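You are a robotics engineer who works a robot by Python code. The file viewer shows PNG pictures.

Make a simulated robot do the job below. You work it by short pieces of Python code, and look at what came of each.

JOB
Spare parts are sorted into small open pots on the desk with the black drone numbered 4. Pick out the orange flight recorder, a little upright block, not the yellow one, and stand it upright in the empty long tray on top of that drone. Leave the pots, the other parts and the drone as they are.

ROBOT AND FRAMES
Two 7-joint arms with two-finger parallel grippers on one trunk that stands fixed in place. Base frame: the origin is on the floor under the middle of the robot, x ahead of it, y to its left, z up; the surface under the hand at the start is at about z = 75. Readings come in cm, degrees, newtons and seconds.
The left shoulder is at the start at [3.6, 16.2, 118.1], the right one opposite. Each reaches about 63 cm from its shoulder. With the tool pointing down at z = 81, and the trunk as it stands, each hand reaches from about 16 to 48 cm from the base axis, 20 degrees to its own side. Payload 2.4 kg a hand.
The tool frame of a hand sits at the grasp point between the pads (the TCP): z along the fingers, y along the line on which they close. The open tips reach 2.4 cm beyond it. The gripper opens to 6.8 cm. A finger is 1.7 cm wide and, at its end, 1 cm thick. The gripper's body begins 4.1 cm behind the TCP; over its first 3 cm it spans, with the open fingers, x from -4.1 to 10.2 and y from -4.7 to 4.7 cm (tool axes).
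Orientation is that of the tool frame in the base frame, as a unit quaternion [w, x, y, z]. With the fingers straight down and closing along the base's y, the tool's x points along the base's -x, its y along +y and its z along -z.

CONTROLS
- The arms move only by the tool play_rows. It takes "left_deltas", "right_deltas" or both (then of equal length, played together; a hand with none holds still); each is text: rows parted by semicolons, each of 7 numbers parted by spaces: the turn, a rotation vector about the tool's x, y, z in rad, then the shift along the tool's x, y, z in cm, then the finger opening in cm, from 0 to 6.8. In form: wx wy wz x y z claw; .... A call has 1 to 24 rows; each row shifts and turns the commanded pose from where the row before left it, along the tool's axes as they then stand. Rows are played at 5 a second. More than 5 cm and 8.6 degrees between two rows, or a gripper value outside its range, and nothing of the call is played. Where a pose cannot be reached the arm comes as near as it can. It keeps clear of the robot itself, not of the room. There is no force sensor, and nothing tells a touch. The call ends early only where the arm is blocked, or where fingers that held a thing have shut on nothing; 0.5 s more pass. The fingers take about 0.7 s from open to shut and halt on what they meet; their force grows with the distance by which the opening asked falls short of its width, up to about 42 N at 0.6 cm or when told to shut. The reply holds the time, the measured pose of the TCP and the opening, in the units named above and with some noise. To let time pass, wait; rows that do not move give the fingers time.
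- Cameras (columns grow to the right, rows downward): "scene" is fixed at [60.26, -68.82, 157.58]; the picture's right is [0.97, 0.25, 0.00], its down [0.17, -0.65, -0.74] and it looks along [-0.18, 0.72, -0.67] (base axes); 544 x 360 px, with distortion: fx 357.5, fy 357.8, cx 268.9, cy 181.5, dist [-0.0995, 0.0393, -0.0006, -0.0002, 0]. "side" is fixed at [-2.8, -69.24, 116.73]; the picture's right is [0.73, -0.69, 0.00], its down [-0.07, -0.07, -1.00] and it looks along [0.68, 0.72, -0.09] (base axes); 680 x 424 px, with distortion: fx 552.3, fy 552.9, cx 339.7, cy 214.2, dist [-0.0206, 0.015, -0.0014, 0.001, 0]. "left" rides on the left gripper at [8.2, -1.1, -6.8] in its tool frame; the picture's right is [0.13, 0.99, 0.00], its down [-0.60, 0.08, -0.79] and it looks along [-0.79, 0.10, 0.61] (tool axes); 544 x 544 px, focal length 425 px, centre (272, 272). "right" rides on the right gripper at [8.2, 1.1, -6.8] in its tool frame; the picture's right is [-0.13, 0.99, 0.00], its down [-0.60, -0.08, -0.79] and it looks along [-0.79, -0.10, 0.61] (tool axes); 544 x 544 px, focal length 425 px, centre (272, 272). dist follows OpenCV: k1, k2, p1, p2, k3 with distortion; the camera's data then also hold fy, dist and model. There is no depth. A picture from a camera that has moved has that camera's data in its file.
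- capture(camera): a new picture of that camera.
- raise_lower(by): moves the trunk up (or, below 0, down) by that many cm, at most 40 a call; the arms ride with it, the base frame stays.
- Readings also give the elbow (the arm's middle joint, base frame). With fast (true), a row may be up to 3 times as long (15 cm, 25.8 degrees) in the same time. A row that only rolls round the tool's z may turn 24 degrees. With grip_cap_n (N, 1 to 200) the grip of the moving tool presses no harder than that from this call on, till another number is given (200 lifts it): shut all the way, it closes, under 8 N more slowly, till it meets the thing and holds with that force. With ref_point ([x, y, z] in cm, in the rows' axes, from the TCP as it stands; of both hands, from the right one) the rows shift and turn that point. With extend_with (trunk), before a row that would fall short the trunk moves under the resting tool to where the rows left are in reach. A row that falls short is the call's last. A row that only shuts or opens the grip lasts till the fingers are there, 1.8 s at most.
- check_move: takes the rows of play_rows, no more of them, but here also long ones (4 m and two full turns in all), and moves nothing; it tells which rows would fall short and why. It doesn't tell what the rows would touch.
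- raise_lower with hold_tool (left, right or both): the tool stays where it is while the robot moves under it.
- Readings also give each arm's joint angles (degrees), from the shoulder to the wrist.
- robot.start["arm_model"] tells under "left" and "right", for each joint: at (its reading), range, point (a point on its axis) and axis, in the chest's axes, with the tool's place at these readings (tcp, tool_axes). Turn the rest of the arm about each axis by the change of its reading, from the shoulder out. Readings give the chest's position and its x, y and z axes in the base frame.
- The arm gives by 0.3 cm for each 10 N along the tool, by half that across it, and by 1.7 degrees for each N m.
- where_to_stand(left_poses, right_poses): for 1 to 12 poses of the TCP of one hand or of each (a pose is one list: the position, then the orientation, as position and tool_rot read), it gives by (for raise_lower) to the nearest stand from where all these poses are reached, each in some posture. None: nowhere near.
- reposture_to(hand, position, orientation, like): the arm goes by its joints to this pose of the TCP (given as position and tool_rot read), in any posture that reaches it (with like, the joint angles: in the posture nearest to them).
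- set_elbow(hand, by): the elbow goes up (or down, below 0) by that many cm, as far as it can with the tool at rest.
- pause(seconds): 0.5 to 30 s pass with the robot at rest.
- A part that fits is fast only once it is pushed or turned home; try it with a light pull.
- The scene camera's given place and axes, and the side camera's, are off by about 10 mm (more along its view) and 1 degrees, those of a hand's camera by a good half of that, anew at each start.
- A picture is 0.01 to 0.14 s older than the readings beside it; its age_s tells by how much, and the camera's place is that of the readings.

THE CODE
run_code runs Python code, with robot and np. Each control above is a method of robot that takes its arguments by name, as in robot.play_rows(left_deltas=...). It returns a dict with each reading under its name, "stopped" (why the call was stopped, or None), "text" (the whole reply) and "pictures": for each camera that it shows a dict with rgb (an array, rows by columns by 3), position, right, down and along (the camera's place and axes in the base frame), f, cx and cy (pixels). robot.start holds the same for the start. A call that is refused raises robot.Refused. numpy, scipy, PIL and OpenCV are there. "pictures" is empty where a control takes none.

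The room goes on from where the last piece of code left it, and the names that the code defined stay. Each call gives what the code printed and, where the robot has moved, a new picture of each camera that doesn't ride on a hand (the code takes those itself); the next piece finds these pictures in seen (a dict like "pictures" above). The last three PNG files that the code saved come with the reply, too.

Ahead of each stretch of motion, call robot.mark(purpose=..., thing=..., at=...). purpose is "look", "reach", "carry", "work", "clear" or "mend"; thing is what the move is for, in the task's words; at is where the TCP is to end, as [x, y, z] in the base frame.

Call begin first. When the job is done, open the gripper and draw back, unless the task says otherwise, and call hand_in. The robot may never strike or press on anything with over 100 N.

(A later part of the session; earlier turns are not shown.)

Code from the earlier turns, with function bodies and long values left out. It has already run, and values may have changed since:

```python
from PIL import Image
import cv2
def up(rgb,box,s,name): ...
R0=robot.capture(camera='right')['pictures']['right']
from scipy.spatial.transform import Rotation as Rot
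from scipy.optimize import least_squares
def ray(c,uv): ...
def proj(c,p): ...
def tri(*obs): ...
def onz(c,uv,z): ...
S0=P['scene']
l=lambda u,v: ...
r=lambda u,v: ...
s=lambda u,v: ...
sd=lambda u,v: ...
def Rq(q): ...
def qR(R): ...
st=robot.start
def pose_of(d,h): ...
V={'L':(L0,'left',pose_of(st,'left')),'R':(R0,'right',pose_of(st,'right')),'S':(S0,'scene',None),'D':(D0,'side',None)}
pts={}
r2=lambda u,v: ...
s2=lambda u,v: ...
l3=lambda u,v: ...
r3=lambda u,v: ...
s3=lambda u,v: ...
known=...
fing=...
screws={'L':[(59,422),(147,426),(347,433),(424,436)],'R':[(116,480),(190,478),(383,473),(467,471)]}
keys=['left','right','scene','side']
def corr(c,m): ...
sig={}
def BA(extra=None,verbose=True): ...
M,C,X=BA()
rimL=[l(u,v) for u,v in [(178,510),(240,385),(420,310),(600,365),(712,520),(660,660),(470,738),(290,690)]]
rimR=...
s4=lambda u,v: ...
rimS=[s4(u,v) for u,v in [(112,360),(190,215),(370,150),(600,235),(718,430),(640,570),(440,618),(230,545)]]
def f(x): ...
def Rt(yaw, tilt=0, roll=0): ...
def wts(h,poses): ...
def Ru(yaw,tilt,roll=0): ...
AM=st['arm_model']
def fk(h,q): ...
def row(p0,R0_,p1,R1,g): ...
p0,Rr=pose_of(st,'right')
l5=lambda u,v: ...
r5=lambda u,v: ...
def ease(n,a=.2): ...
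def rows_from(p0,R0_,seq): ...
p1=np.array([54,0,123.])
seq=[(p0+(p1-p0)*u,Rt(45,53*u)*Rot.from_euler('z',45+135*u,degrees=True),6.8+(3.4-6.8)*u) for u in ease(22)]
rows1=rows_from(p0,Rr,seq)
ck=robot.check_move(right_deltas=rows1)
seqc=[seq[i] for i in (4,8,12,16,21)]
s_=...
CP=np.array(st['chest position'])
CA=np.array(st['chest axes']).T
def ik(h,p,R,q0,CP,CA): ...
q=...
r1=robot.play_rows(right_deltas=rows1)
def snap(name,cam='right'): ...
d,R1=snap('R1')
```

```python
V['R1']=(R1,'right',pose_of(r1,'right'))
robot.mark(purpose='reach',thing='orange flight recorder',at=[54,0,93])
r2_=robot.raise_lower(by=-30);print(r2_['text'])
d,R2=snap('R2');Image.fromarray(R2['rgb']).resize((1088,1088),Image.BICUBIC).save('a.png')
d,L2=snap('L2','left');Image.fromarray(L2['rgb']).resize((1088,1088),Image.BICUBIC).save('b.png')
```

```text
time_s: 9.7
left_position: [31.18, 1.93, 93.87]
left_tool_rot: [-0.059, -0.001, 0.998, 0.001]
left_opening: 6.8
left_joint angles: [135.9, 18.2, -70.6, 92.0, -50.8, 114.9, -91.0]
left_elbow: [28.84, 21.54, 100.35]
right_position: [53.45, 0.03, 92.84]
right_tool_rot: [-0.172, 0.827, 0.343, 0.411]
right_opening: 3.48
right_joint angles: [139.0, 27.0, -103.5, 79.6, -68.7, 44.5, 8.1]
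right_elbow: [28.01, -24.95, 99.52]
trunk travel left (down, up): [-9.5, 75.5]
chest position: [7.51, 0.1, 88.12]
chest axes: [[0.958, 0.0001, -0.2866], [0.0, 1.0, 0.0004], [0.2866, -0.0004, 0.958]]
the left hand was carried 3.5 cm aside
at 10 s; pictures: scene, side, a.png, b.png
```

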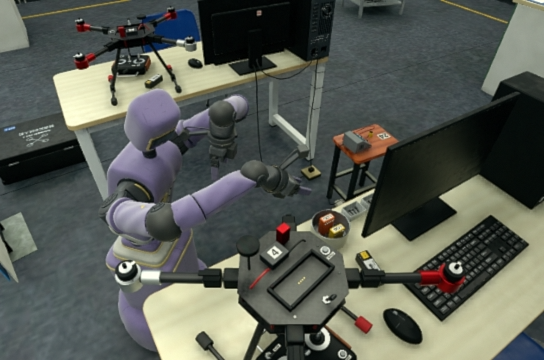

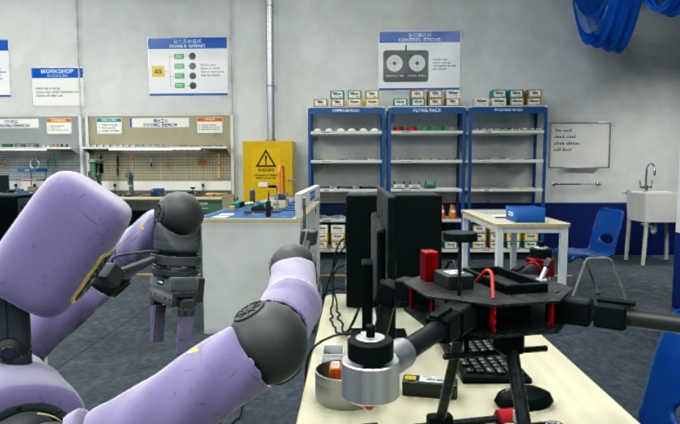

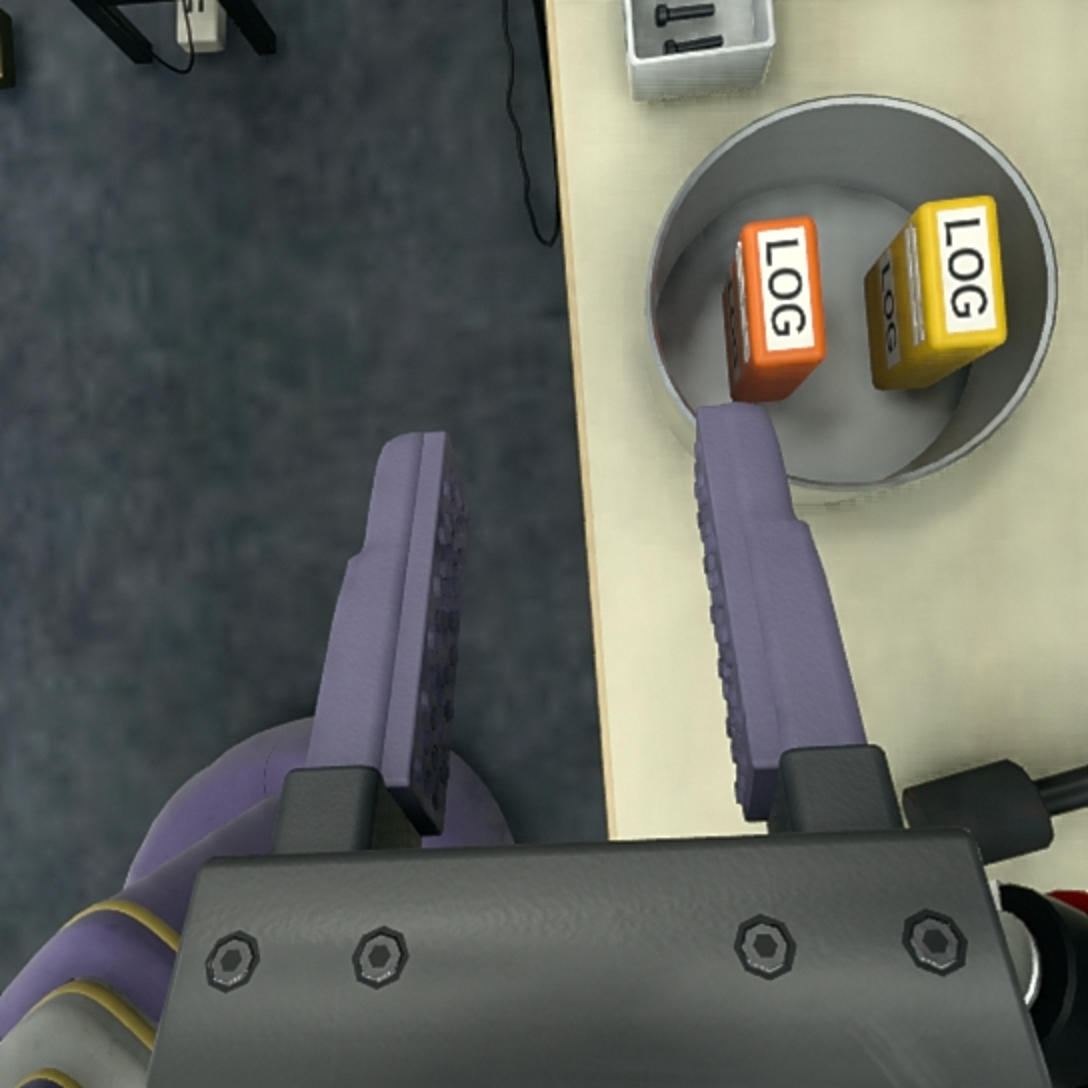

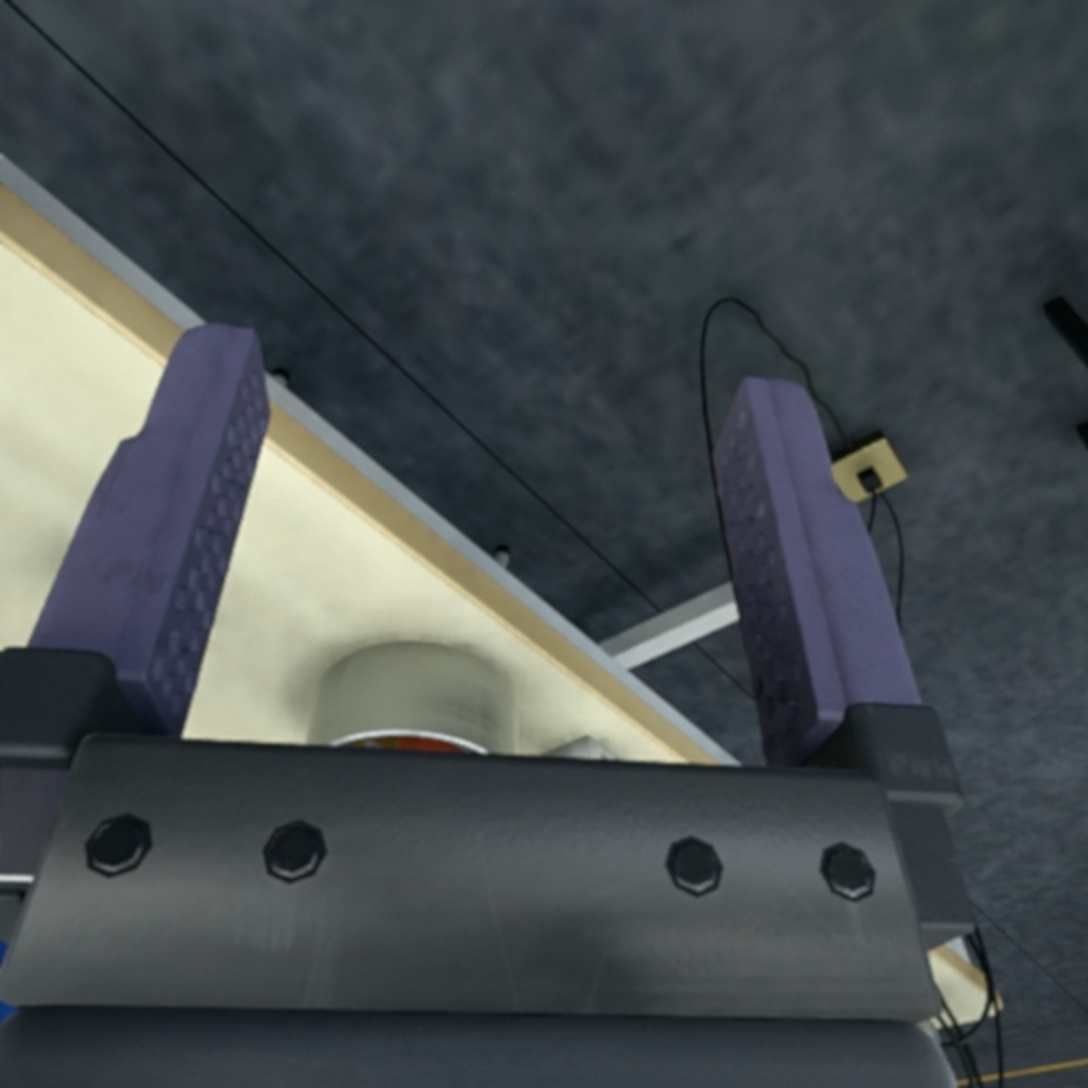

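```python
def snapavg(n=8,cam='right'):
    cs=[robot.capture(camera=cam)['pictures'][cam] for i in range(n)]
    c=dict(cs[0])
    for k in ('position','right','down','along'): c[k]=np.mean([a[k] for a in cs],0)
    print('pos sd',np.std([a['position'] for a in cs],0),'axis sd deg',np.degrees(np.std([a['along'] for a in cs],0)))
    c['rgb']=np.mean([a['rgb'] for a in cs],0).round().astype(np.uint8);return c
R2=snapavg()
up(R2['rgb'],(350,85,515,210),7,'a.png')
up(R1['rgb'],(300,160,530,270),5,'b.png')
up(R0['rgb'],(460,88,530,150),14,'c.png')
```

```text
pos sd [0. 0. 0.] axis sd deg [0. 0. 0.]
at 10 s; pictures: a.png, b.png, c.png
```

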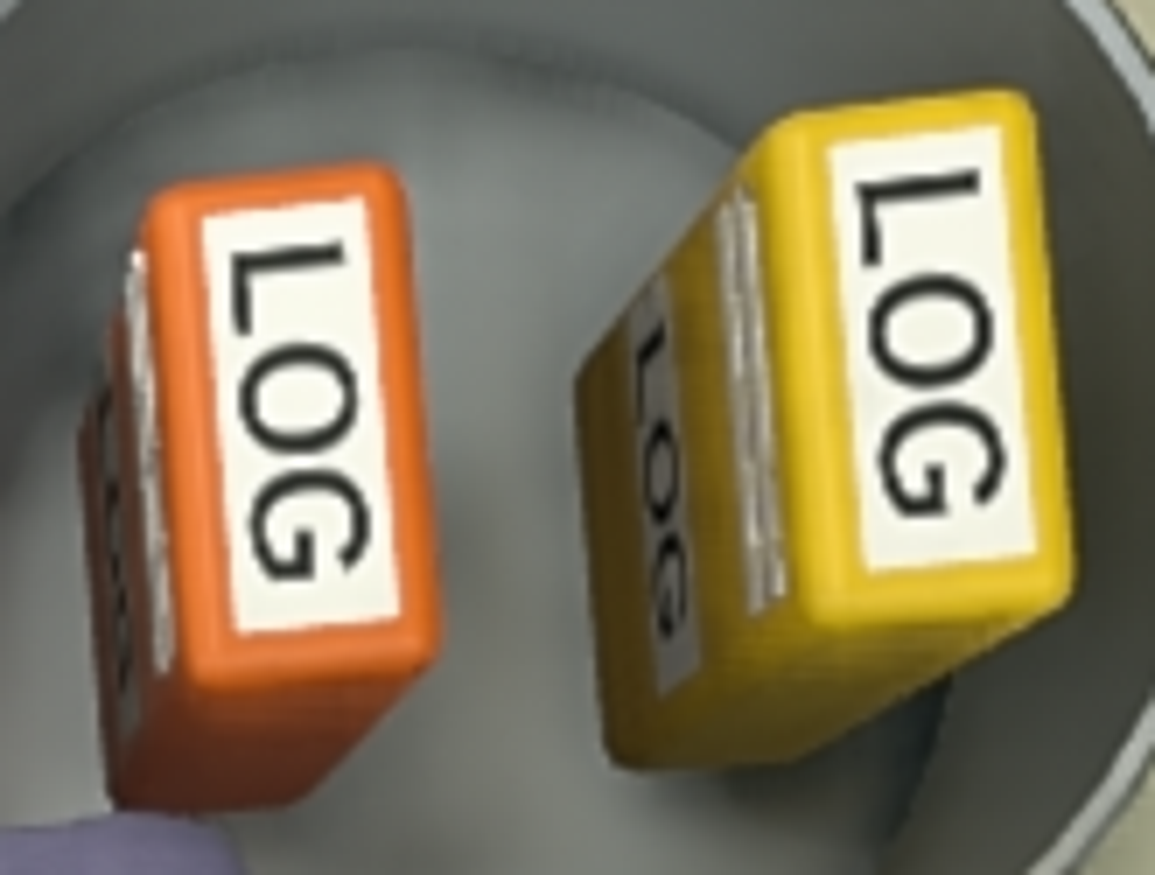

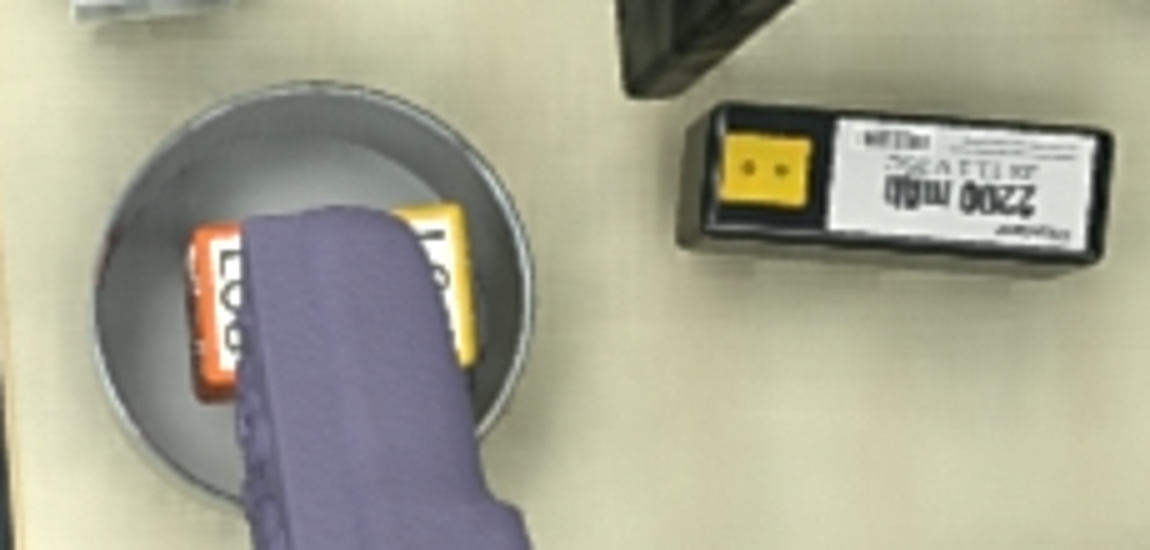

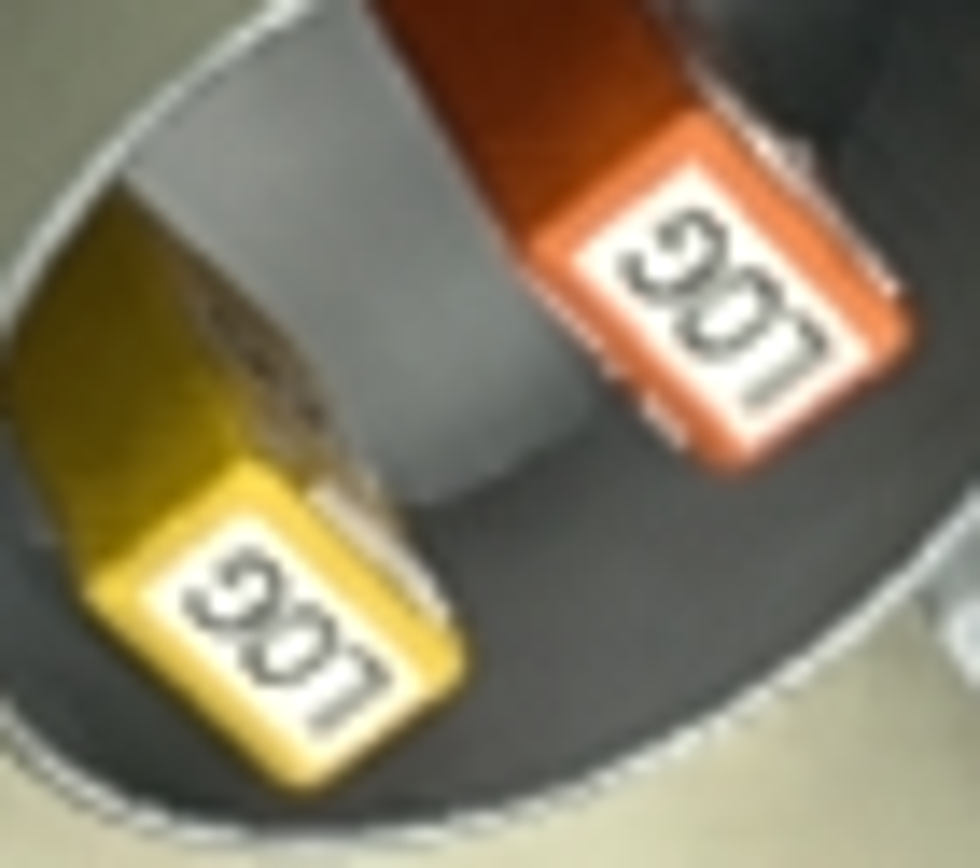

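```python
V['R2']=(R2,'right',pose_of(r2_,'right'))
a2=lambda u,v:(350+u/7,85+v/7); a1=lambda u,v:(300+u/5,160+v/5); a0=lambda u,v:(460+u/14,88+v/14)
for n,uv2,uv0 in (('lo0',(400,615),(570,262)),('lo1',(237,634),(692,160)),('lo2',(201,217),(872,347)),('lo3',(363,197),(748,450)),('ly0',(1036,552),(137,596)),('ly1',(867,573),(252,505)),('ly2',(829,147),(428,675)),('ly3',(999,126),(310,768))):
    pts[n]={'R2':a2(*uv2),'R':a0(*uv0)};sig[n]=.4
pts['lo1']['R1']=a1(222,374);pts['lo2']['R1']=a1(211,239);pts['ly3']['R1']=a1(449,217)
pts['batt']['R1']=a1(765,169);pts['mon']['R1']=a1(647,97);sig['mon']=1.2
pts['sock']={'L':(413,137),'R1':(521/2,55/2)};sig['sock']=1.2
fing+=[('R2',(222,216),(1,-1),1.72),('R2',(348.5,203.5),(1,1),1.72)]
def BA(extra=None,show=None):
    names=list(pts); hv=[k for k in V if V[k][2] is not None]; n0=30+6*len(hv)
    x0=np.concatenate([np.zeros(24),[.8,2.4,2,-4.7,2.8,1.5],np.zeros(6*len(hv))]+[tri(*[(corr(V[k][0],M[V[k][1]]),uv) for k,uv in pts[n].items()])[0] for n in names])
    x0[:24]=np.concatenate([M[k] for k in keys])
    def unpack(x):
        M={k:x[6*i:6*i+6] for i,k in enumerate(keys)}
        C0={k:corr(v[0],M[v[1]]) for k,v in V.items()};C=dict(C0)
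        for i,k in enumerate(hv): C[k]=corr(C0[k],x[30+6*i:36+6*i])
        return M,C0,C,x[24:30],{n:x[n0+3*i:n0+3+3*i] for i,n in enumerate(names)}
    def res(x):
        M,C0,C,g,X=unpack(x); r=[]
        for k in keys: r+=list(M[k]/([.55]*6 if k in('left','right') else [1,1,1.5,1,1,1]))
        r+=list(x[30:n0]/.13)
        r+=[(g[0]-.82)/.08,(g[1]-2.4)/.08]
        for n in names:
            for k,uv in pts[n].items(): r+=list((proj(C[k],X[n])-uv)/sig.get(n,.7))
        for k,uv,p in known: r+=list((proj(C[k],p)-uv)/1.5)
        for k,uv,(a,b),h in fing:
            p,R=V[k][2]; r+=list((proj(C0[k],p+R.apply([a*g[0],b*h,g[1]]))-uv)/(2 if a>0 else 4))
        for k,Ls in screws.items():
            p,R=V[k][2]
            for uv,y in zip(Ls,(-g[4],-g[5],g[5],g[4])): r+=list((proj(C0[k],p+R.apply([g[2],y,g[3]]))-uv)/2.5)
        for nm in ('o','y','lo','ly'):
            for i in range(1,4): r.append((X[nm+str(i)][2]-X[nm+'0'][2])/.05)
        r.append((X['lo0'][2]-X['ly0'][2])/.05)
        r.append((X['mast'][2]-X['wire'][2])/.15)
        if extra: r+=list(extra(M,C,X))
        return np.array(r)
    o=least_squares(res,x0,loss='soft_l1',f_scale=2,max_nfev=30)
    M_,C0,C,g,X=unpack(o.x)
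    sd_=np.sqrt(np.diag(np.linalg.inv(o.jac.T@o.jac)))
    print('cost',o.cost,len(o.fun),len(x0)); print(M_,g,sd_[6:12]);print({k:o.x[30+6*i:36+6*i] for i,k in enumerate(hv)})
    for i,n in enumerate(names):
        if show is None or n in show: print(n,X[n],sd_[n0+3*i:n0+3+3*i],{k:np.round(proj(C[k],X[n])-uv,1).tolist() for k,uv in pts[n].items()})
    return M_,C,X
M,C,X=BA()
lo=np.array([X['lo%d'%i] for i in range(4)]);ly=np.array([X['ly%d'%i] for i in range(4)]);oc=lo.mean(0);yc=ly.mean(0)
dv=lo[2]+lo[3]-lo[0]-lo[1];hd=np.degrees(np.arctan2(dv[1],dv[0]));print(oc,yc,hd)
ef=np.array([np.cos(np.radians(hd)),np.sin(np.radians(hd)),0]);el=np.array([-ef[1],ef[0],0])
loc=lambda p:np.array([(p-oc)@ef,(p-oc)@el,p[2]])
print('far edge',loc(onz(C['R2'],a2(280,168),oc[2]-.15)),'right edge',loc(onz(C['R2'],a2(422,400),oc[2]-.15)),'yellow',loc(yc))
rim2=[(u/2,v/2) for u,v in [(650,310),(675,205),(750,130),(860,99),(960,127),(1030,198),(1054,285),(1020,390),(950,458),(850,487),(690,420)]]
rim1=[a1(u,v) for u,v in [(96,300),(150,160),(315,86),(470,155),(531,295),(500,415),(150,450)]]
def f(x):
    return [np.linalg.norm(onz(C[k],uv,x[2])[:2]-x[:2])-x[3] for k,Ls in (('L',rimL),('R',rimR),('S',rimS),('R2',rim2),('R1',rim1)) for uv in Ls]
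o=least_squares(f,[64,0,81,5.5]);print('pot',o.x,loc(o.x[:3]),o.fun); pot=o.x
for z in (75,75.5,76):print('bottom',z,loc(onz(C['R2'],a2(250,807),z)),loc(onz(C['R2'],a2(92,600),z)))
```

```text
cost 37.37700889656733 290 150
{'left': array([ 0.73, -0.11, -0.25,  0.18, -0.06,  0.26]), 'right': array([-0.4 , -0.62, -0.63,  0.69, -0.19, -0.26]), 'scene': array([ 0.98, -0.59,  1.17, -0.83,  1.17,  0.01]), 'side': array([-0.21, -0.32, -0.57,  0.34,  0.02,  0.18])} [ 0.79  2.39  2.19 -4.9   2.7   1.48] [0.05 0.08 0.1  0.18 0.16 0.2 ]
{'L': array([-0.03, -0.03, -0.02,  0.03, -0.  ,  0.03]), 'R': array([-0.03, -0.01, -0.09,  0.  ,  0.  , -0.04]), 'R1': array([-0.06, -0.05,  0.01,  0.01, -0.02,  0.04]), 'R2': array([-0.01,  0.01, -0.07,  0.01,  0.01, -0.02])}
o0 [61.47 -0.79 81.19] [0.19 0.15 0.32] {'L': [0.1, -0.3], 'R': [-0.1, -0.3], 'S': [1.2, 0.1]}
o1 [60.22  0.5  81.19] [0.19 0.15 0.32] {'L': [-0.1, 0.3], 'R': [0.1, -0.1], 'S': [-0.2, -0.1]}
o2 [62.94  3.3  81.18] [0.2  0.16 0.33] {'L': [-0.3, 0.4], 'R': [0.1, 0.1], 'S': [-0.7, -0.3]}
o3 [64.39  2.01 81.2 ] [0.21 0.16 0.32] {'L': [0.3, -0.4], 'R': [-0.2, 0.2], 'S': [0.1, 0.1]}
y0 [64.71 -4.08 81.28] [0.21 0.14 0.33] {'L': [-0.1, -0.4], 'R': [0.2, -0.3], 'S': [1.3, 0.6]}
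y1 [63.4  -2.75 81.27] [0.2  0.15 0.33] {'L': [-0.5, 0.3], 'R': [0.5, -0.2], 'S': [0.1, 0.4]}
y2 [66.18  0.02 81.26] [0.22 0.16 0.33] {'L': [-0.3, 0.3], 'R': [0.2, 0.2], 'S': [-0.8, -0.3]}
y3 [67.6  -1.29 81.28] [0.22 0.15 0.33] {'L': [0.4, -0.4], 'R': [-0.1, 0.3], 'S': [-0.2, 0.2]}
batt [73.87 -6.62 77.99] [0.21 0.13 0.34] {'L': [0.5, 0.0], 'R': [-0.4, -0.3], 'S': [0.2, -0.2], 'D': [0.2, -0.3], 'R1': [0.0, 0.1]}
four [ 53.65 -29.76 103.82] [0.16 0.11 0.19] {'R': [0.1, -0.4], 'S': [0.2, -0.0], 'D': [0.3, -0.3]}
redtop [ 54.21 -25.53 105.91] [0.16 0.11 0.18] {'R': [0.0, 0.1], 'S': [-0.2, -0.1], 'D': [0.1, 0.2]}
mast [ 49.78 -33.29 102.07] [0.15 0.12 0.19] {'R': [0.1, -0.1], 'S': [-0.1, -0.2], 'D': [0.3, -0.1]}
gps [ 49.78 -33.26 109.36] [0.15 0.11 0.16] {'R': [-0.2, 0.2], 'S': [0.1, -0.3], 'D': [-0.2, 0.3]}
wire [ 51.1  -36.94 102.11] [0.16 0.13 0.2 ] {'R': [0.2, -0.4], 'S': [0.1, 0.2], 'D': [0.3, -0.3]}
button [ 62.56 -25.91 102.44] [0.21 0.13 0.24] {'R': [-0.1, -0.1], 'S': [0.1, -0.2]}
switch [ 64.11 -36.03 102.24] [0.22 0.14 0.22] {'R': [-0.2, 0.2], 'S': [0.2, 0.2], 'D': [-0.5, 0.1]}
switchtop [ 65.05 -36.6  104.69] [0.23 0.15 0.22] {'R': [0.1, 1.2], 'S': [-0.7, 0.3], 'D': [-0.3, 0.7]}
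gold [ 59.39 -33.19 102.06] [0.21 0.13 0.24] {'R': [-0.2, -0.2], 'S': [0.3, -0.3]}
trayA [ 64.63 -29.66 103.15] [0.23 0.13 0.24] {'R': [-0.1, -0.1], 'S': [0.1, -0.1]}
motor [ 86.55 -24.69 103.67] [0.35 0.18 0.26] {'R': [0.3, 0.2], 'S': [-0.2, 0.2], 'D': [0.2, 0.1]}
kb [ 94.02 -20.01  75.7 ] [0.41 0.18 0.47] {'L': [-0.2, -0.0], 'R': [0.2, -0.1], 'S': [0.1, -0.0]}
mon [72.39 -2.99 81.26] [0.25 0.15 0.4 ] {'L': [0.1, -0.3], 'R': [0.1, 0.1], 'S': [-1.4, 0.1], 'R1': [0.4, -0.4]}
fold [ 52.44 -11.14  84.95] [0.18 0.12 0.35] {'L': [-0.0, -0.0], 'R': [0.0, 0.0]}
lo0 [61.58 -0.35 81.41] [0.13 0.11 0.27] {'R2': [0.1, -0.0], 'R': [0.1, -0.2]}
lo1 [60.69  0.47 81.41] [0.13 0.12 0.27] {'R2': [-0.0, 0.3], 'R': [-0.1, 0.2], 'R1': [-0.2, -0.8]}
lo2 [62.95  2.77 81.4 ] [0.14 0.12 0.27] {'R2': [-0.1, -0.1], 'R': [-0.2, 0.4], 'R1': [-0.2, 0.3]}
lo3 [63.81  1.92 81.41] [0.14 0.12 0.27] {'R2': [0.1, -0.1], 'R': [0.1, -0.5]}
ly0 [64.82 -3.57 81.4 ] [0.14 0.11 0.26] {'R2': [0.1, 0.0], 'R': [0.1, -0.1]}
ly1 [63.94 -2.74 81.41] [0.14 0.11 0.26] {'R2': [-0.2, -0.0], 'R': [-0.3, 0.2]}
ly2 [66.19 -0.47 81.4 ] [0.15 0.11 0.27] {'R2': [-0.1, 0.0], 'R': [-0.1, 0.3]}
ly3 [67.07 -1.32 81.39] [0.16 0.11 0.26] {'R2': [0.1, -0.1], 'R': [0.4, -0.4], 'R1': [0.2, 0.2]}
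sock [102.32  63.58   2.94] [1.58 1.64 3.21] {'L': [0.8, 0.4], 'R1': [0.5, 0.5]}
[62.26  1.2  81.41] [65.5  -2.02 81.4 ] 45.467958565724565
far edge [ 1.95 -0.04 81.26] right edge [ 0.06 -0.93 81.26] yellow [-0.03 -4.57 81.4 ]
pot [63.54 -0.06 80.44  5.32] [-0.   -1.8  80.44] [-0.08 -0.18  0.03 -0.1  -0.07 -0.15 -0.01  0.01  0.03  0.15  0.02  0.06
  0.09  0.09 -0.01  0.02  0.01  0.02 -0.06 -0.11  0.12 -0.18  0.06  0.1
 -0.07 -0.18  0.03  0.01 -0.03  0.01 -0.    0.01  0.03 -0.06 -0.03  0.
  0.13 -0.02  0.03  0.06 -0.02  0.05  0.12  0.09]
bottom 75 [-1.84 -0.46 75.  ] [ 0.32  0.87 75.  ]
bottom 75.5 [-1.92 -0.37 75.5 ] [ 0.2   0.93 75.5 ]
bottom 76 [-2.01 -0.29 76.  ] [ 0.08  0.99 76.  ]
at 10 s; pictures: none, as the robot has not moved
```

```python
from scipy.ndimage import map_coordinates
import matplotlib; matplotlib.use('Agg'); import matplotlib.pyplot as plt
```

```text
Traceback (most recent call last):
  File "code19", line 3, in <module>
    import matplotlib; matplotlib.use('Agg'); import matplotlib.pyplot as plt
    ^^^^^^^^^^^^^^^^^
ModuleNotFoundError: No module named 'matplotlib'
at 10 s; pictures: none, as the robot has not moved
```

```python
from scipy.ndimage import map_coordinates
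def rect(c,rgb,org,ex,ey,xs,ys):
    G=org+xs[None,:,None]*ex+ys[:,None,None]*ey; uv=proj(c,G.reshape(-1,3))
    return np.stack([map_coordinates(rgb[...,i].astype(float),[uv[:,1]-.5,uv[:,0]-.5],order=3).reshape(len(ys),len(xs)) for i in range(3)],-1)
th=np.radians(59.3);tl=np.array([np.cos(th),np.sin(th),0]);tc=np.array([tl[1],-tl[0],0])
org=np.array([59.35,-33.3,103.15]);xs=np.arange(-4,4.001,.02);ys=np.arange(7,-7,-.02)
A=rect(C['S'],S0['rgb'],org,tc,tl,xs,ys);B=rect(C['R'],R0['rgb'],org,tc,tl,xs,ys)
im=np.hstack([A*1.8,B*3]).clip(0,255).astype(np.uint8);Image.fromarray(im).resize((1203,1050)).save('a.png')
pa=A[(ys>-3)&(ys<3)].mean((0,2));pb=B[(ys>1.5)&(ys<4)].mean((0,2))
for i in range(0,len(xs),5):
    if abs(xs[i])>.7: print('%.1f %d %d'%(xs[i],pa[i],pb[i]),end=' | ')
```

```text
-4.0 69 23 | -3.9 72 21 | -3.8 74 20 | -3.7 77 10 | -3.6 80 2 | -3.5 83 2 | -3.4 85 3 | -3.3 88 3 | -3.2 90 3 | -3.1 92 3 | -3.0 92 1 | -2.9 87 3 | -2.8 73 19 | -2.7 57 38 | -2.6 49 34 | -2.5 47 23 | -2.4 40 22 | -2.3 25 29 | -2.2 9 39 | -2.1 2 43 | -2.0 11 41 | -1.9 32 40 | -1.8 54 40 | -1.7 68 40 | -1.6 75 41 | -1.5 77 41 | -1.4 78 41 | -1.3 81 42 | -1.2 84 43 | -1.1 87 44 | -1.0 91 45 | -0.9 94 46 | -0.8 97 46 | 0.7 111 30 | 0.8 112 30 | 0.9 112 31 | 1.0 113 28 | 1.1 113 17 | 1.2 113 5 | 1.3 112 2 | 1.4 112 3 | 1.5 112 3 | 1.6 112 4 | 1.7 112 4 | 1.8 112 3 | 1.9 113 2 | 2.0 110 3 | 2.1 95 12 | 2.2 71 29 | 2.3 54 39 | 2.4 51 33 | 2.5 49 24 | 2.6 37 25 | 2.7 17 35 | 2.8 4 43 | 2.9 11 43 | 3.0 34 41 | 3.1 58 41 | 3.2 73 40 | 3.3 77 40 | 3.4 78 41 | 3.5 81 42 | 3.6 84 43 | 3.7 88 45 | 3.8 92 46 | 3.9 96 47 | 4.0 99 48 |
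at 10 s; pictures: a.png
```

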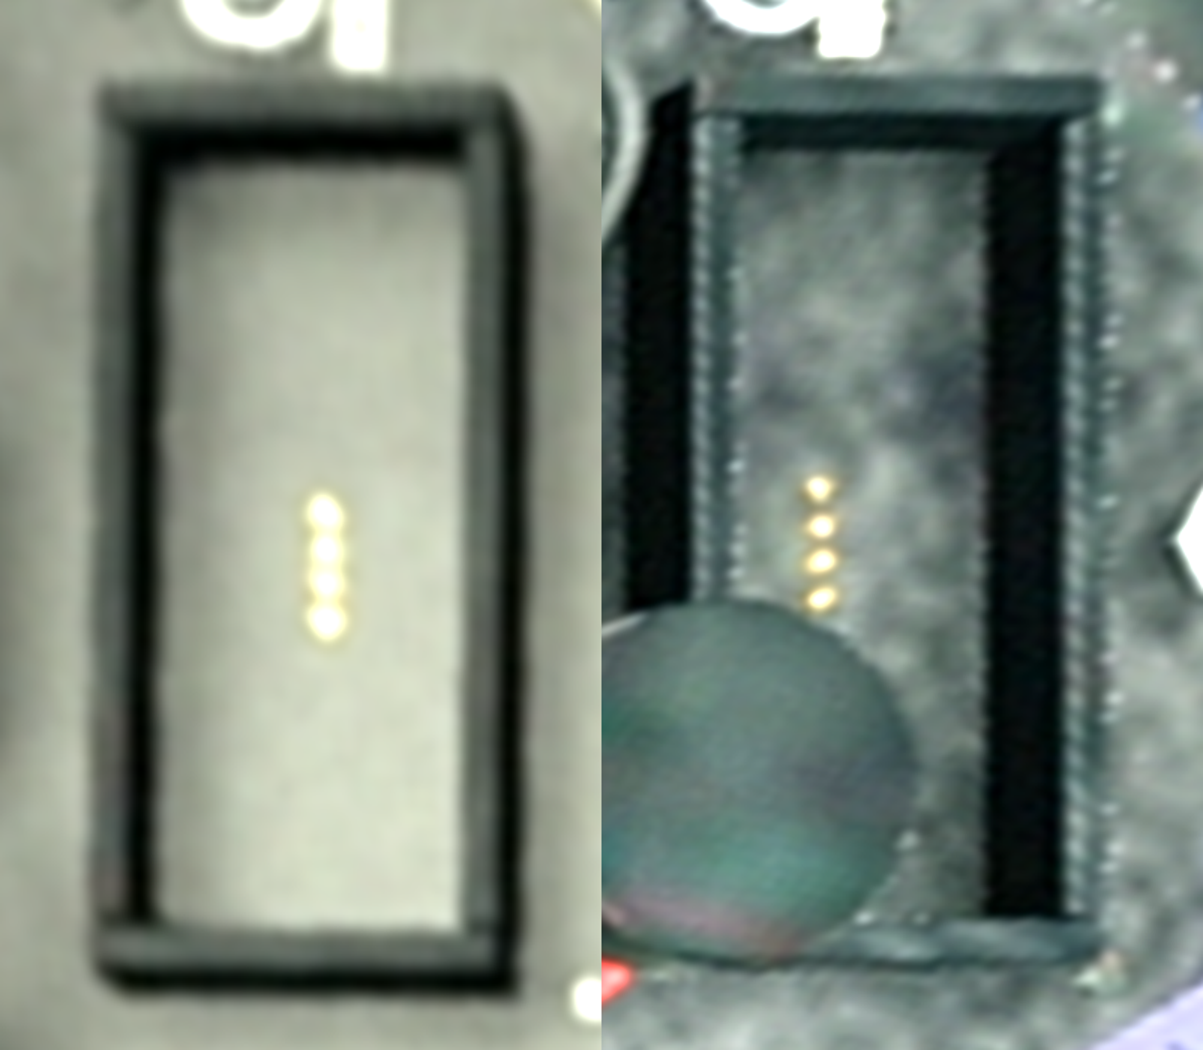

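```python
TILT=53
Rg=Ru(hd,TILT); pg=oc-0.85*ef; pg[2]=81.05
def slerp(Ra,Rb,u): return Ra*Rot.from_rotvec((Ra.inv()*Rb).as_rotvec()*u)
def bez(Ps,u):
    Ps=[np.array(p,float) for p in Ps]
    while len(Ps)>1: Ps=[a+(b-a)*u for a,b in zip(Ps,Ps[1:])]
    return Ps[0]
pc,Rc=pose_of(r2_,'right'); ph=pg+[0,0,4.0]
seq=[(bez([pc,ph+[-.3,0,5],ph],u),slerp(Rc,Rg,u),3.4-.3*min(1,round(u))) for u in ease(10,.3)]
rw=rows_from(pc,Rc,seq);print(ph,robot.check_move(right_deltas=rw+';'+row(ph,Rg,pg,Rg,3.1))['text'])
robot.mark(purpose='reach',thing='orange flight recorder',at=[float(a) for a in pg])
r3_=robot.play_rows(right_deltas=rw);print(r3_['text'])
d,R3=snap('R3');Image.fromarray(R3['rgb']).resize((1088,1088),Image.BICUBIC).save('a.png')
```

```text
rows 10 max deg 0.0 cm 1.8
[61.66  0.6  85.05] every row is in reach
time_s: 12.0
left_position: [31.16, 2.0, 93.8]
left_tool_rot: [-0.059, -0.001, 0.998, 0.001]
left_opening: 6.8
left_joint angles: [135.9, 18.2, -70.6, 92.1, -50.8, 114.9, -90.9]
left_elbow: [28.88, 21.03, 99.87]
right_position: [62.05, 0.66, 85.14]
right_tool_rot: [-0.17, 0.826, 0.346, 0.411]
right_opening: 3.09
right_joint angles: [119.5, 11.7, -97.5, 44.9, -63.9, 44.1, -17.7]
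right_elbow: [32.17, -18.37, 93.01]
right joints allow a turn about the tool's z of: [210.0, -150.0]
trunk travel left (down, up): [-9.5, 75.5]
chest position: [7.56, 0.02, 88.09]
chest axes: [[0.9578, 0.0, -0.2874], [0.0, 1.0, 0.0001], [0.2874, -0.0001, 0.9578]]
at 12 s; pictures: scene, side, a.png
```

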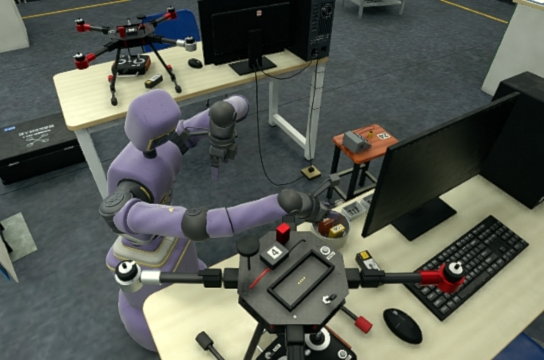

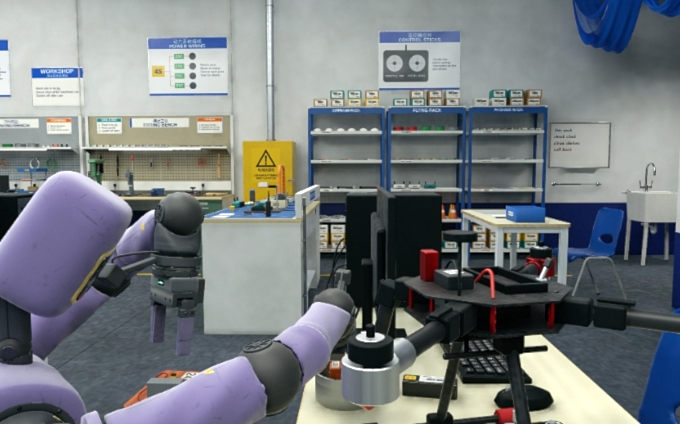

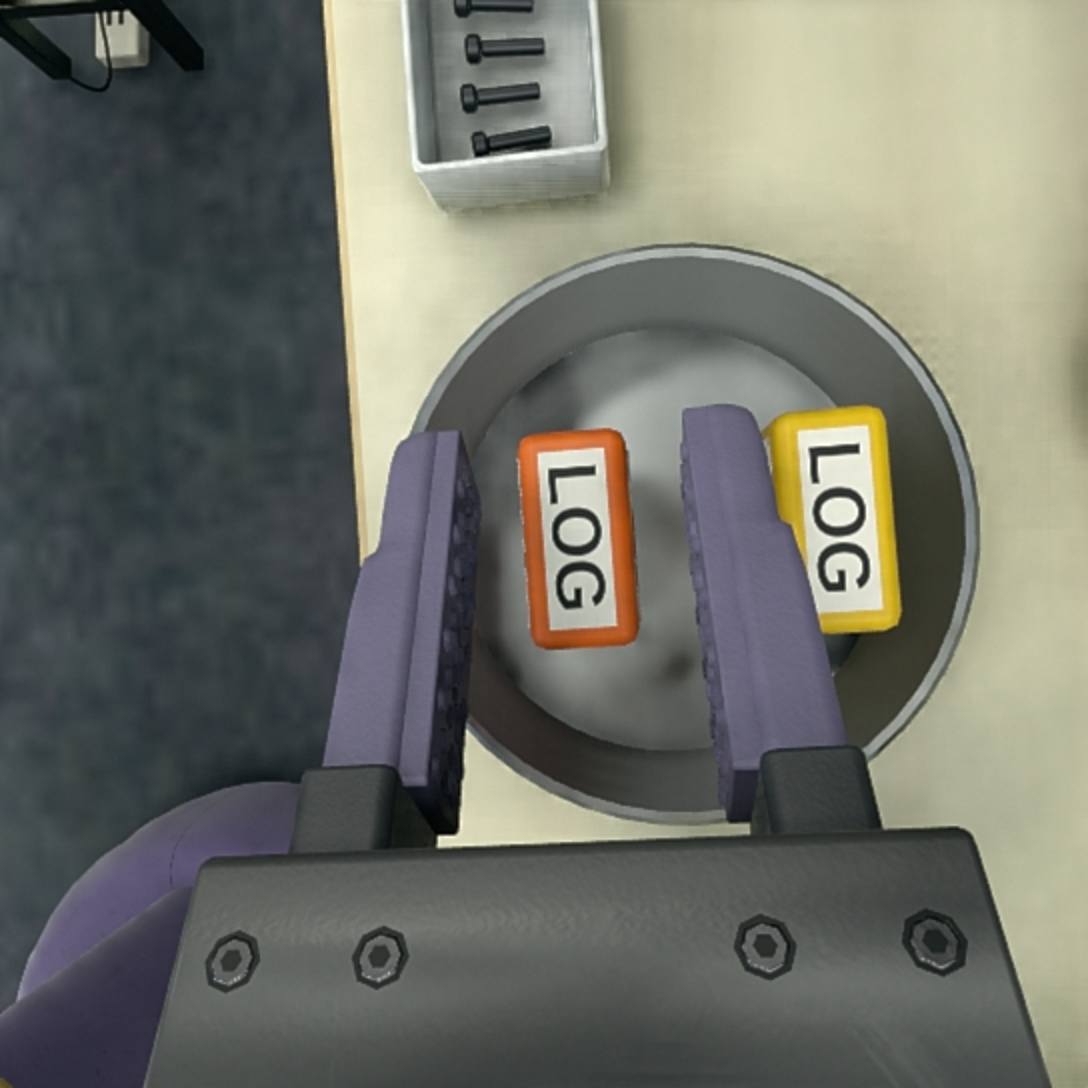

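```python
def label_corners(rgb,seed):
    g=rgb[...,2].astype(float)
    m=((rgb[...,2]>140)&(rgb[...,0]>170)).astype(np.uint8)
    n,lab=cv2.connectedComponents(m); k=lab[int(seed[1]),int(seed[0])]; assert k>0
    cnt=max(cv2.findContours((lab==k).astype(np.uint8),cv2.RETR_EXTERNAL,cv2.CHAIN_APPROX_NONE)[0],key=len)
    q=cv2.boxPoints(cv2.minAreaRect(cnt))+.5; c=q.mean(0)
    q=np.array([q[np.argmax((q-c)@s_)] for s_ in ((1,1),(-1,1),(-1,-1),(1,-1))])
    lines=[]
    for i in range(4):
        a,b=q[i],q[(i+1)%4]; t=(b-a)/np.linalg.norm(b-a); nn=np.array([t[1],-t[0]]); nn*=np.sign(nn@(a-c)); E=[]
        for u in np.linspace(.12,.88,20):
            ss=np.arange(-3.5,3.5,.1);Pp=a+(b-a)*u+ss[:,None]*nn
            v=map_coordinates(g,[Pp[:,1]-.5,Pp[:,0]-.5],order=3);E.append(Pp[np.argmin(np.gradient(v))])
        vx,vy,x,y=cv2.fitLine(np.array(E,np.float32),cv2.DIST_HUBER,0,.01,.01).ravel();lines.append(np.array([vy,-vx,vx*y-vy*x]))
    out=[np.cross(lines[i-1],lines[i]) for i in range(4)];return np.array([o[:2]/o[2] for o in out],float)
q3=label_corners(R3['rgb'],(285,228));q2=label_corners(R2['rgb'],(390,117));print(q3,q2,[pts['lo%d'%i]['R2'] for i in range(4)])
V['R3']=(R3,'right',pose_of(r3_,'right'))
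for i in range(4): pts['lo%d'%i]['R3']=tuple(q3[i]);pts['lo%d'%i]['R2']=tuple(q2[i])
pts['ly0']['R3']=(882/2,609/2);pts['ly2']['R3']=(797/2,429/2);pts['ly3']['R3']=(869/2,424/2)
M,C,X=BA(show=['lo0','lo1','lo2','lo3','ly0','gold','trayA','gps','mast','redtop'])
lo=np.array([X['lo%d'%i] for i in range(4)]);oc=lo.mean(0)
dv=lo[2]+lo[3]-lo[0]-lo[1];hd2=np.degrees(np.arctan2(dv[1],dv[0]));print(oc,hd2,'label',np.linalg.norm(dv)/2,np.linalg.norm(lo[1]+lo[2]-lo[0]-lo[3])/2)
rim3=[(u/2,v/2) for u,v in [(425,412),(500,317),(600,263),(700,249),(800,273),(900,347),(955,437),(972,540),(950,650),(880,745),(700,817),(600,802),(500,752)]]
def f(x):
    return [np.linalg.norm(onz(C[k],uv,x[2])[:2]-x[:2])-x[3] for k,Ls in (('L',rimL),('R',rimR),('S',rimS),('R2',rim2),('R1',rim1),('R3',rim3)) for uv in Ls]
o=least_squares(f,[64,0,81,5.5]);pot=o.x;print('pot',o.x,loc(o.x[:3]))
print('edges',[loc(onz(C['R3'],(u/2,v/2),oc[2]-.2)) for u,v in ((570,431),(585,647),(524,540),(632,535))])
print('tcp',loc(np.array(r3_['right_position'])))
up(R3['rgb'],(245,205,335,335),8,'a.png')
```

```text
[[308.78 313.08]
 [274.73 315.41]
 [268.71 226.59]
 [301.95 223.5 ]] [[407.25 173.42]
 [383.57 175.54]
 [378.86 115.69]
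 [402.27 113.39]] [(407.14285714285717, 172.85714285714286), (383.85714285714283, 175.57142857142856), (378.7142857142857, 116.0), (401.85714285714283, 113.14285714285714)]
cost 40.57772113623414 310 156
{'left': array([ 0.72, -0.1 , -0.26,  0.24, -0.03,  0.28]), 'right': array([-0.39, -0.62, -0.64,  0.71, -0.23, -0.28]), 'scene': array([ 1.  , -0.59,  1.08, -0.86,  1.16,  0.07]), 'side': array([-0.26, -0.37, -0.66,  0.27,  0.06,  0.23])} [ 0.79  2.39  2.14 -4.89  2.72  1.49] [0.04 0.08 0.1  0.17 0.15 0.2 ]
{'L': array([-0.03, -0.04, -0.02,  0.04,  0.  ,  0.04]), 'R': array([-0.03, -0.01, -0.09,  0.02,  0.01, -0.04]), 'R1': array([-0.06, -0.04,  0.02, -0.  , -0.02,  0.04]), 'R2': array([-0.01,  0.01,  0.  ,  0.01,  0.  , -0.01]), 'R3': array([ 0.02, -0.03, -0.09, -0.  ,  0.  , -0.02])}
redtop [ 54.21 -25.54 105.86] [0.15 0.1  0.17] {'R': [0.0, 0.1], 'S': [-0.2, -0.1], 'D': [0.0, 0.2]}
mast [ 49.77 -33.31 102.02] [0.14 0.11 0.18] {'R': [0.1, -0.1], 'S': [-0.1, -0.3], 'D': [0.3, -0.1]}
gps [ 49.77 -33.28 109.32] [0.15 0.11 0.16] {'R': [-0.2, 0.2], 'S': [0.1, -0.3], 'D': [-0.2, 0.3]}
gold [ 59.4  -33.22 101.99] [0.2  0.12 0.22] {'R': [-0.2, -0.2], 'S': [0.3, -0.3]}
trayA [ 64.66 -29.68 103.08] [0.22 0.13 0.22] {'R': [-0.1, -0.1], 'S': [0.1, -0.1]}
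lo0 [61.57 -0.34 81.28] [0.1  0.09 0.2 ] {'R2': [0.0, -0.2], 'R': [-0.0, -0.3], 'R3': [0.0, 0.1]}
lo1 [60.7   0.51 81.27] [0.1  0.09 0.2 ] {'R2': [0.1, 0.2], 'R': [0.0, 0.1], 'R1': [-0.3, -0.8], 'R3': [0.0, 0.1]}
lo2 [62.97  2.79 81.27] [0.1 0.1 0.2] {'R2': [0.1, 0.3], 'R': [-0.2, 0.5], 'R1': [-0.1, 0.3], 'R3': [-0.2, -0.2]}
lo3 [63.83  1.93 81.29] [0.11 0.1  0.2 ] {'R2': [-0.0, -0.1], 'R': [0.0, -0.4], 'R3': [0.1, 0.0]}
ly0 [64.82 -3.55 81.27] [0.11 0.09 0.2 ] {'R2': [-0.2, 0.3], 'R': [0.1, -0.2], 'R3': [0.2, -0.2]}
[62.27  1.22 81.28] 45.176404619928064 label 3.2089077207375647 1.2154771495410686
pot [63.56 -0.04 80.3   5.34] [ 0.01 -1.8  80.3 ]
edges [array([ 1.98, -0.02, 81.08]), array([-1.95,  0.02, 81.08]), array([ 0.07,  0.98, 81.08]), array([ 0.  , -0.98, 81.08])]
tcp [-0.56 -0.24 85.14]
at 12 s; pictures: a.png
```

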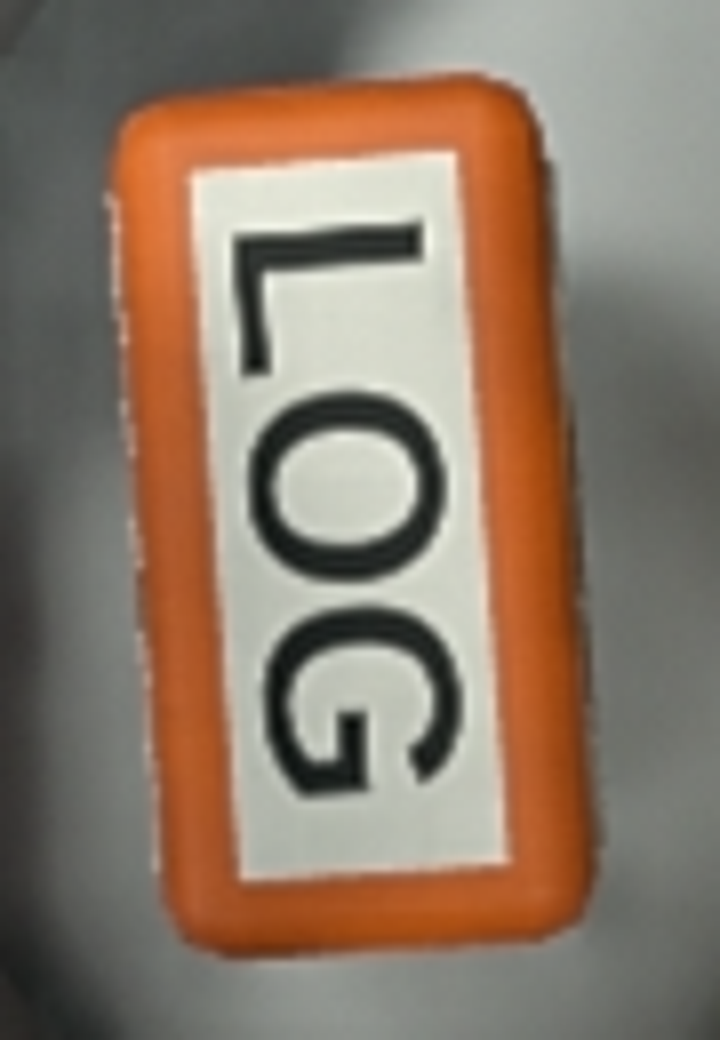

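```python
pc,_=pose_of(r3_,'right'); pg=oc-0.85*ef; pg[2]=80.95
Rg2=Ru(hd2,TILT)
seq=[(bez([pc,pg+[0,0,3],pg+[0,0,1.5],pg],u),slerp(Rg,Rg2,u),3.1) for u in ease(7,.35)]
robot.mark(purpose='reach',thing='orange flight recorder',at=[float(a) for a in pg])
r4_=robot.play_rows(right_deltas=rows_from(pc,Rg,seq));print(r4_['text'],pg)
d,R4=snap('R4');Image.fromarray(R4['rgb']).resize((1088,1088),Image.BICUBIC).save('a.png')
c4=corr(R4,M['right']);print(proj(c4,lo))
```

```text
rows 7 max deg 0.1 cm 0.9
time_s: 13.8
left_position: [31.16, 1.99, 93.79]
left_tool_rot: [-0.059, -0.001, 0.998, 0.001]
left_opening: 6.8
left_joint angles: [135.9, 18.2, -70.6, 92.1, -50.8, 114.9, -90.9]
left_elbow: [28.88, 21.03, 99.87]
right_position: [61.61, 0.43, 81.02]
right_tool_rot: [-0.169, 0.826, 0.346, 0.411]
right_opening: 3.06
right_joint angles: [115.7, 15.3, -100.3, 53.0, -67.2, 36.9, -14.3]
right_elbow: [32.61, -20.04, 91.11]
right joints allow a turn about the tool's z of: [220.0, -160.0]
trunk travel left (down, up): [-9.5, 75.5]
chest position: [7.55, 0.01, 88.09]
chest axes: [[0.9578, 0.0, -0.2873], [0.0, 1.0, 0.0002], [0.2873, -0.0002, 0.9578]] [61.67  0.62 80.95]
[[308.69 310.61]
 [261.25 313.92]
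 [252.58 190.05]
 [299.12 185.61]]
at 14 s; pictures: scene, side, a.png
```

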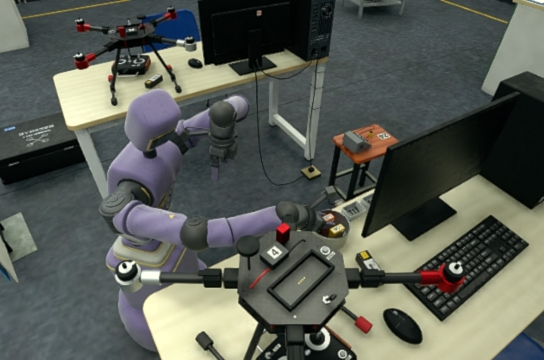

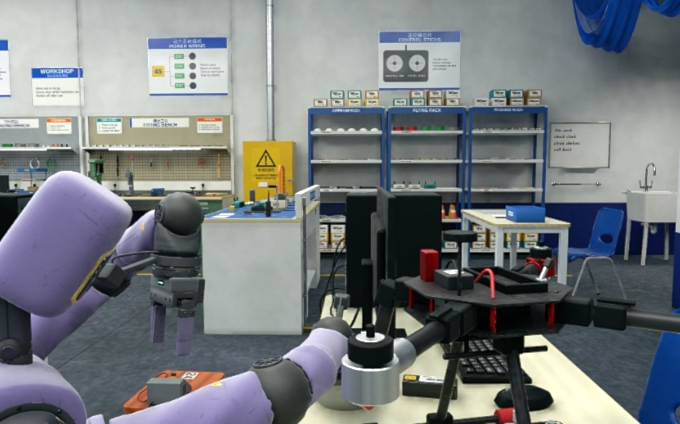

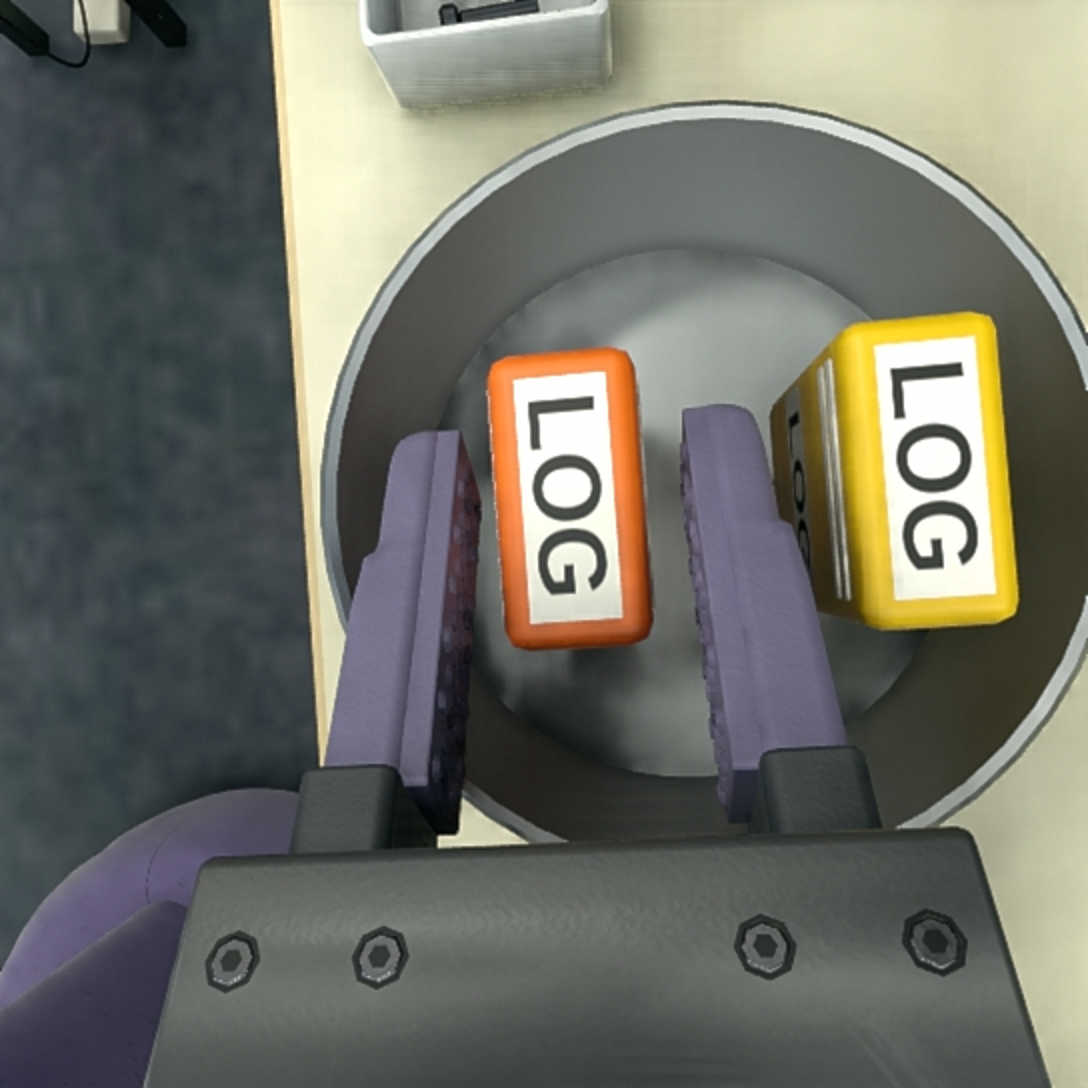

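```python
q4=label_corners(R4['rgb'],(280,193));print(q4)
robot.mark(purpose='reach',thing='orange flight recorder',at=[float(a) for a in pg])
r5_=robot.play_rows(right_deltas='0 0 0 0 0 0 0',grip_cap_n=30);print(r5_['text'])
d,R5=snap('R5');Image.fromarray(R5['rgb']).resize((1088,1088),Image.BICUBIC).save('a.png')
q5=label_corners(R5['rgb'],(282,193));print(q5)
```

```text
[[311.53 309.15]
 [265.14 311.86]
 [256.6  189.91]
 [302.65 185.47]]
time_s: 14.7
left_position: [31.16, 2.0, 93.79]
left_tool_rot: [-0.059, -0.001, 0.998, 0.001]
left_opening: 6.8
left_joint angles: [135.9, 18.2, -70.6, 92.1, -50.8, 114.9, -90.9]
left_elbow: [28.88, 21.03, 99.87]
right_position: [61.59, 0.47, 81.01]
right_tool_rot: [-0.169, 0.827, 0.342, 0.412]
right_opening: 1.92
right_joint angles: [115.9, 15.4, -100.8, 53.5, -67.6, 36.5, -13.2]
right_elbow: [32.35, -19.98, 91.15]
right joints allow a turn about the tool's z of: [220.0, -160.0]
trunk travel left (down, up): [-9.5, 75.5]
chest position: [7.55, 0.02, 88.09]
chest axes: [[0.9578, 0.0, -0.2874], [0.0, 1.0, 0.0002], [0.2874, -0.0002, 0.9578]]
[[312.77 309.17]
 [266.13 312.26]
 [257.64 189.91]
 [303.62 185.52]]
at 15 s; pictures: scene, side, a.png
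```

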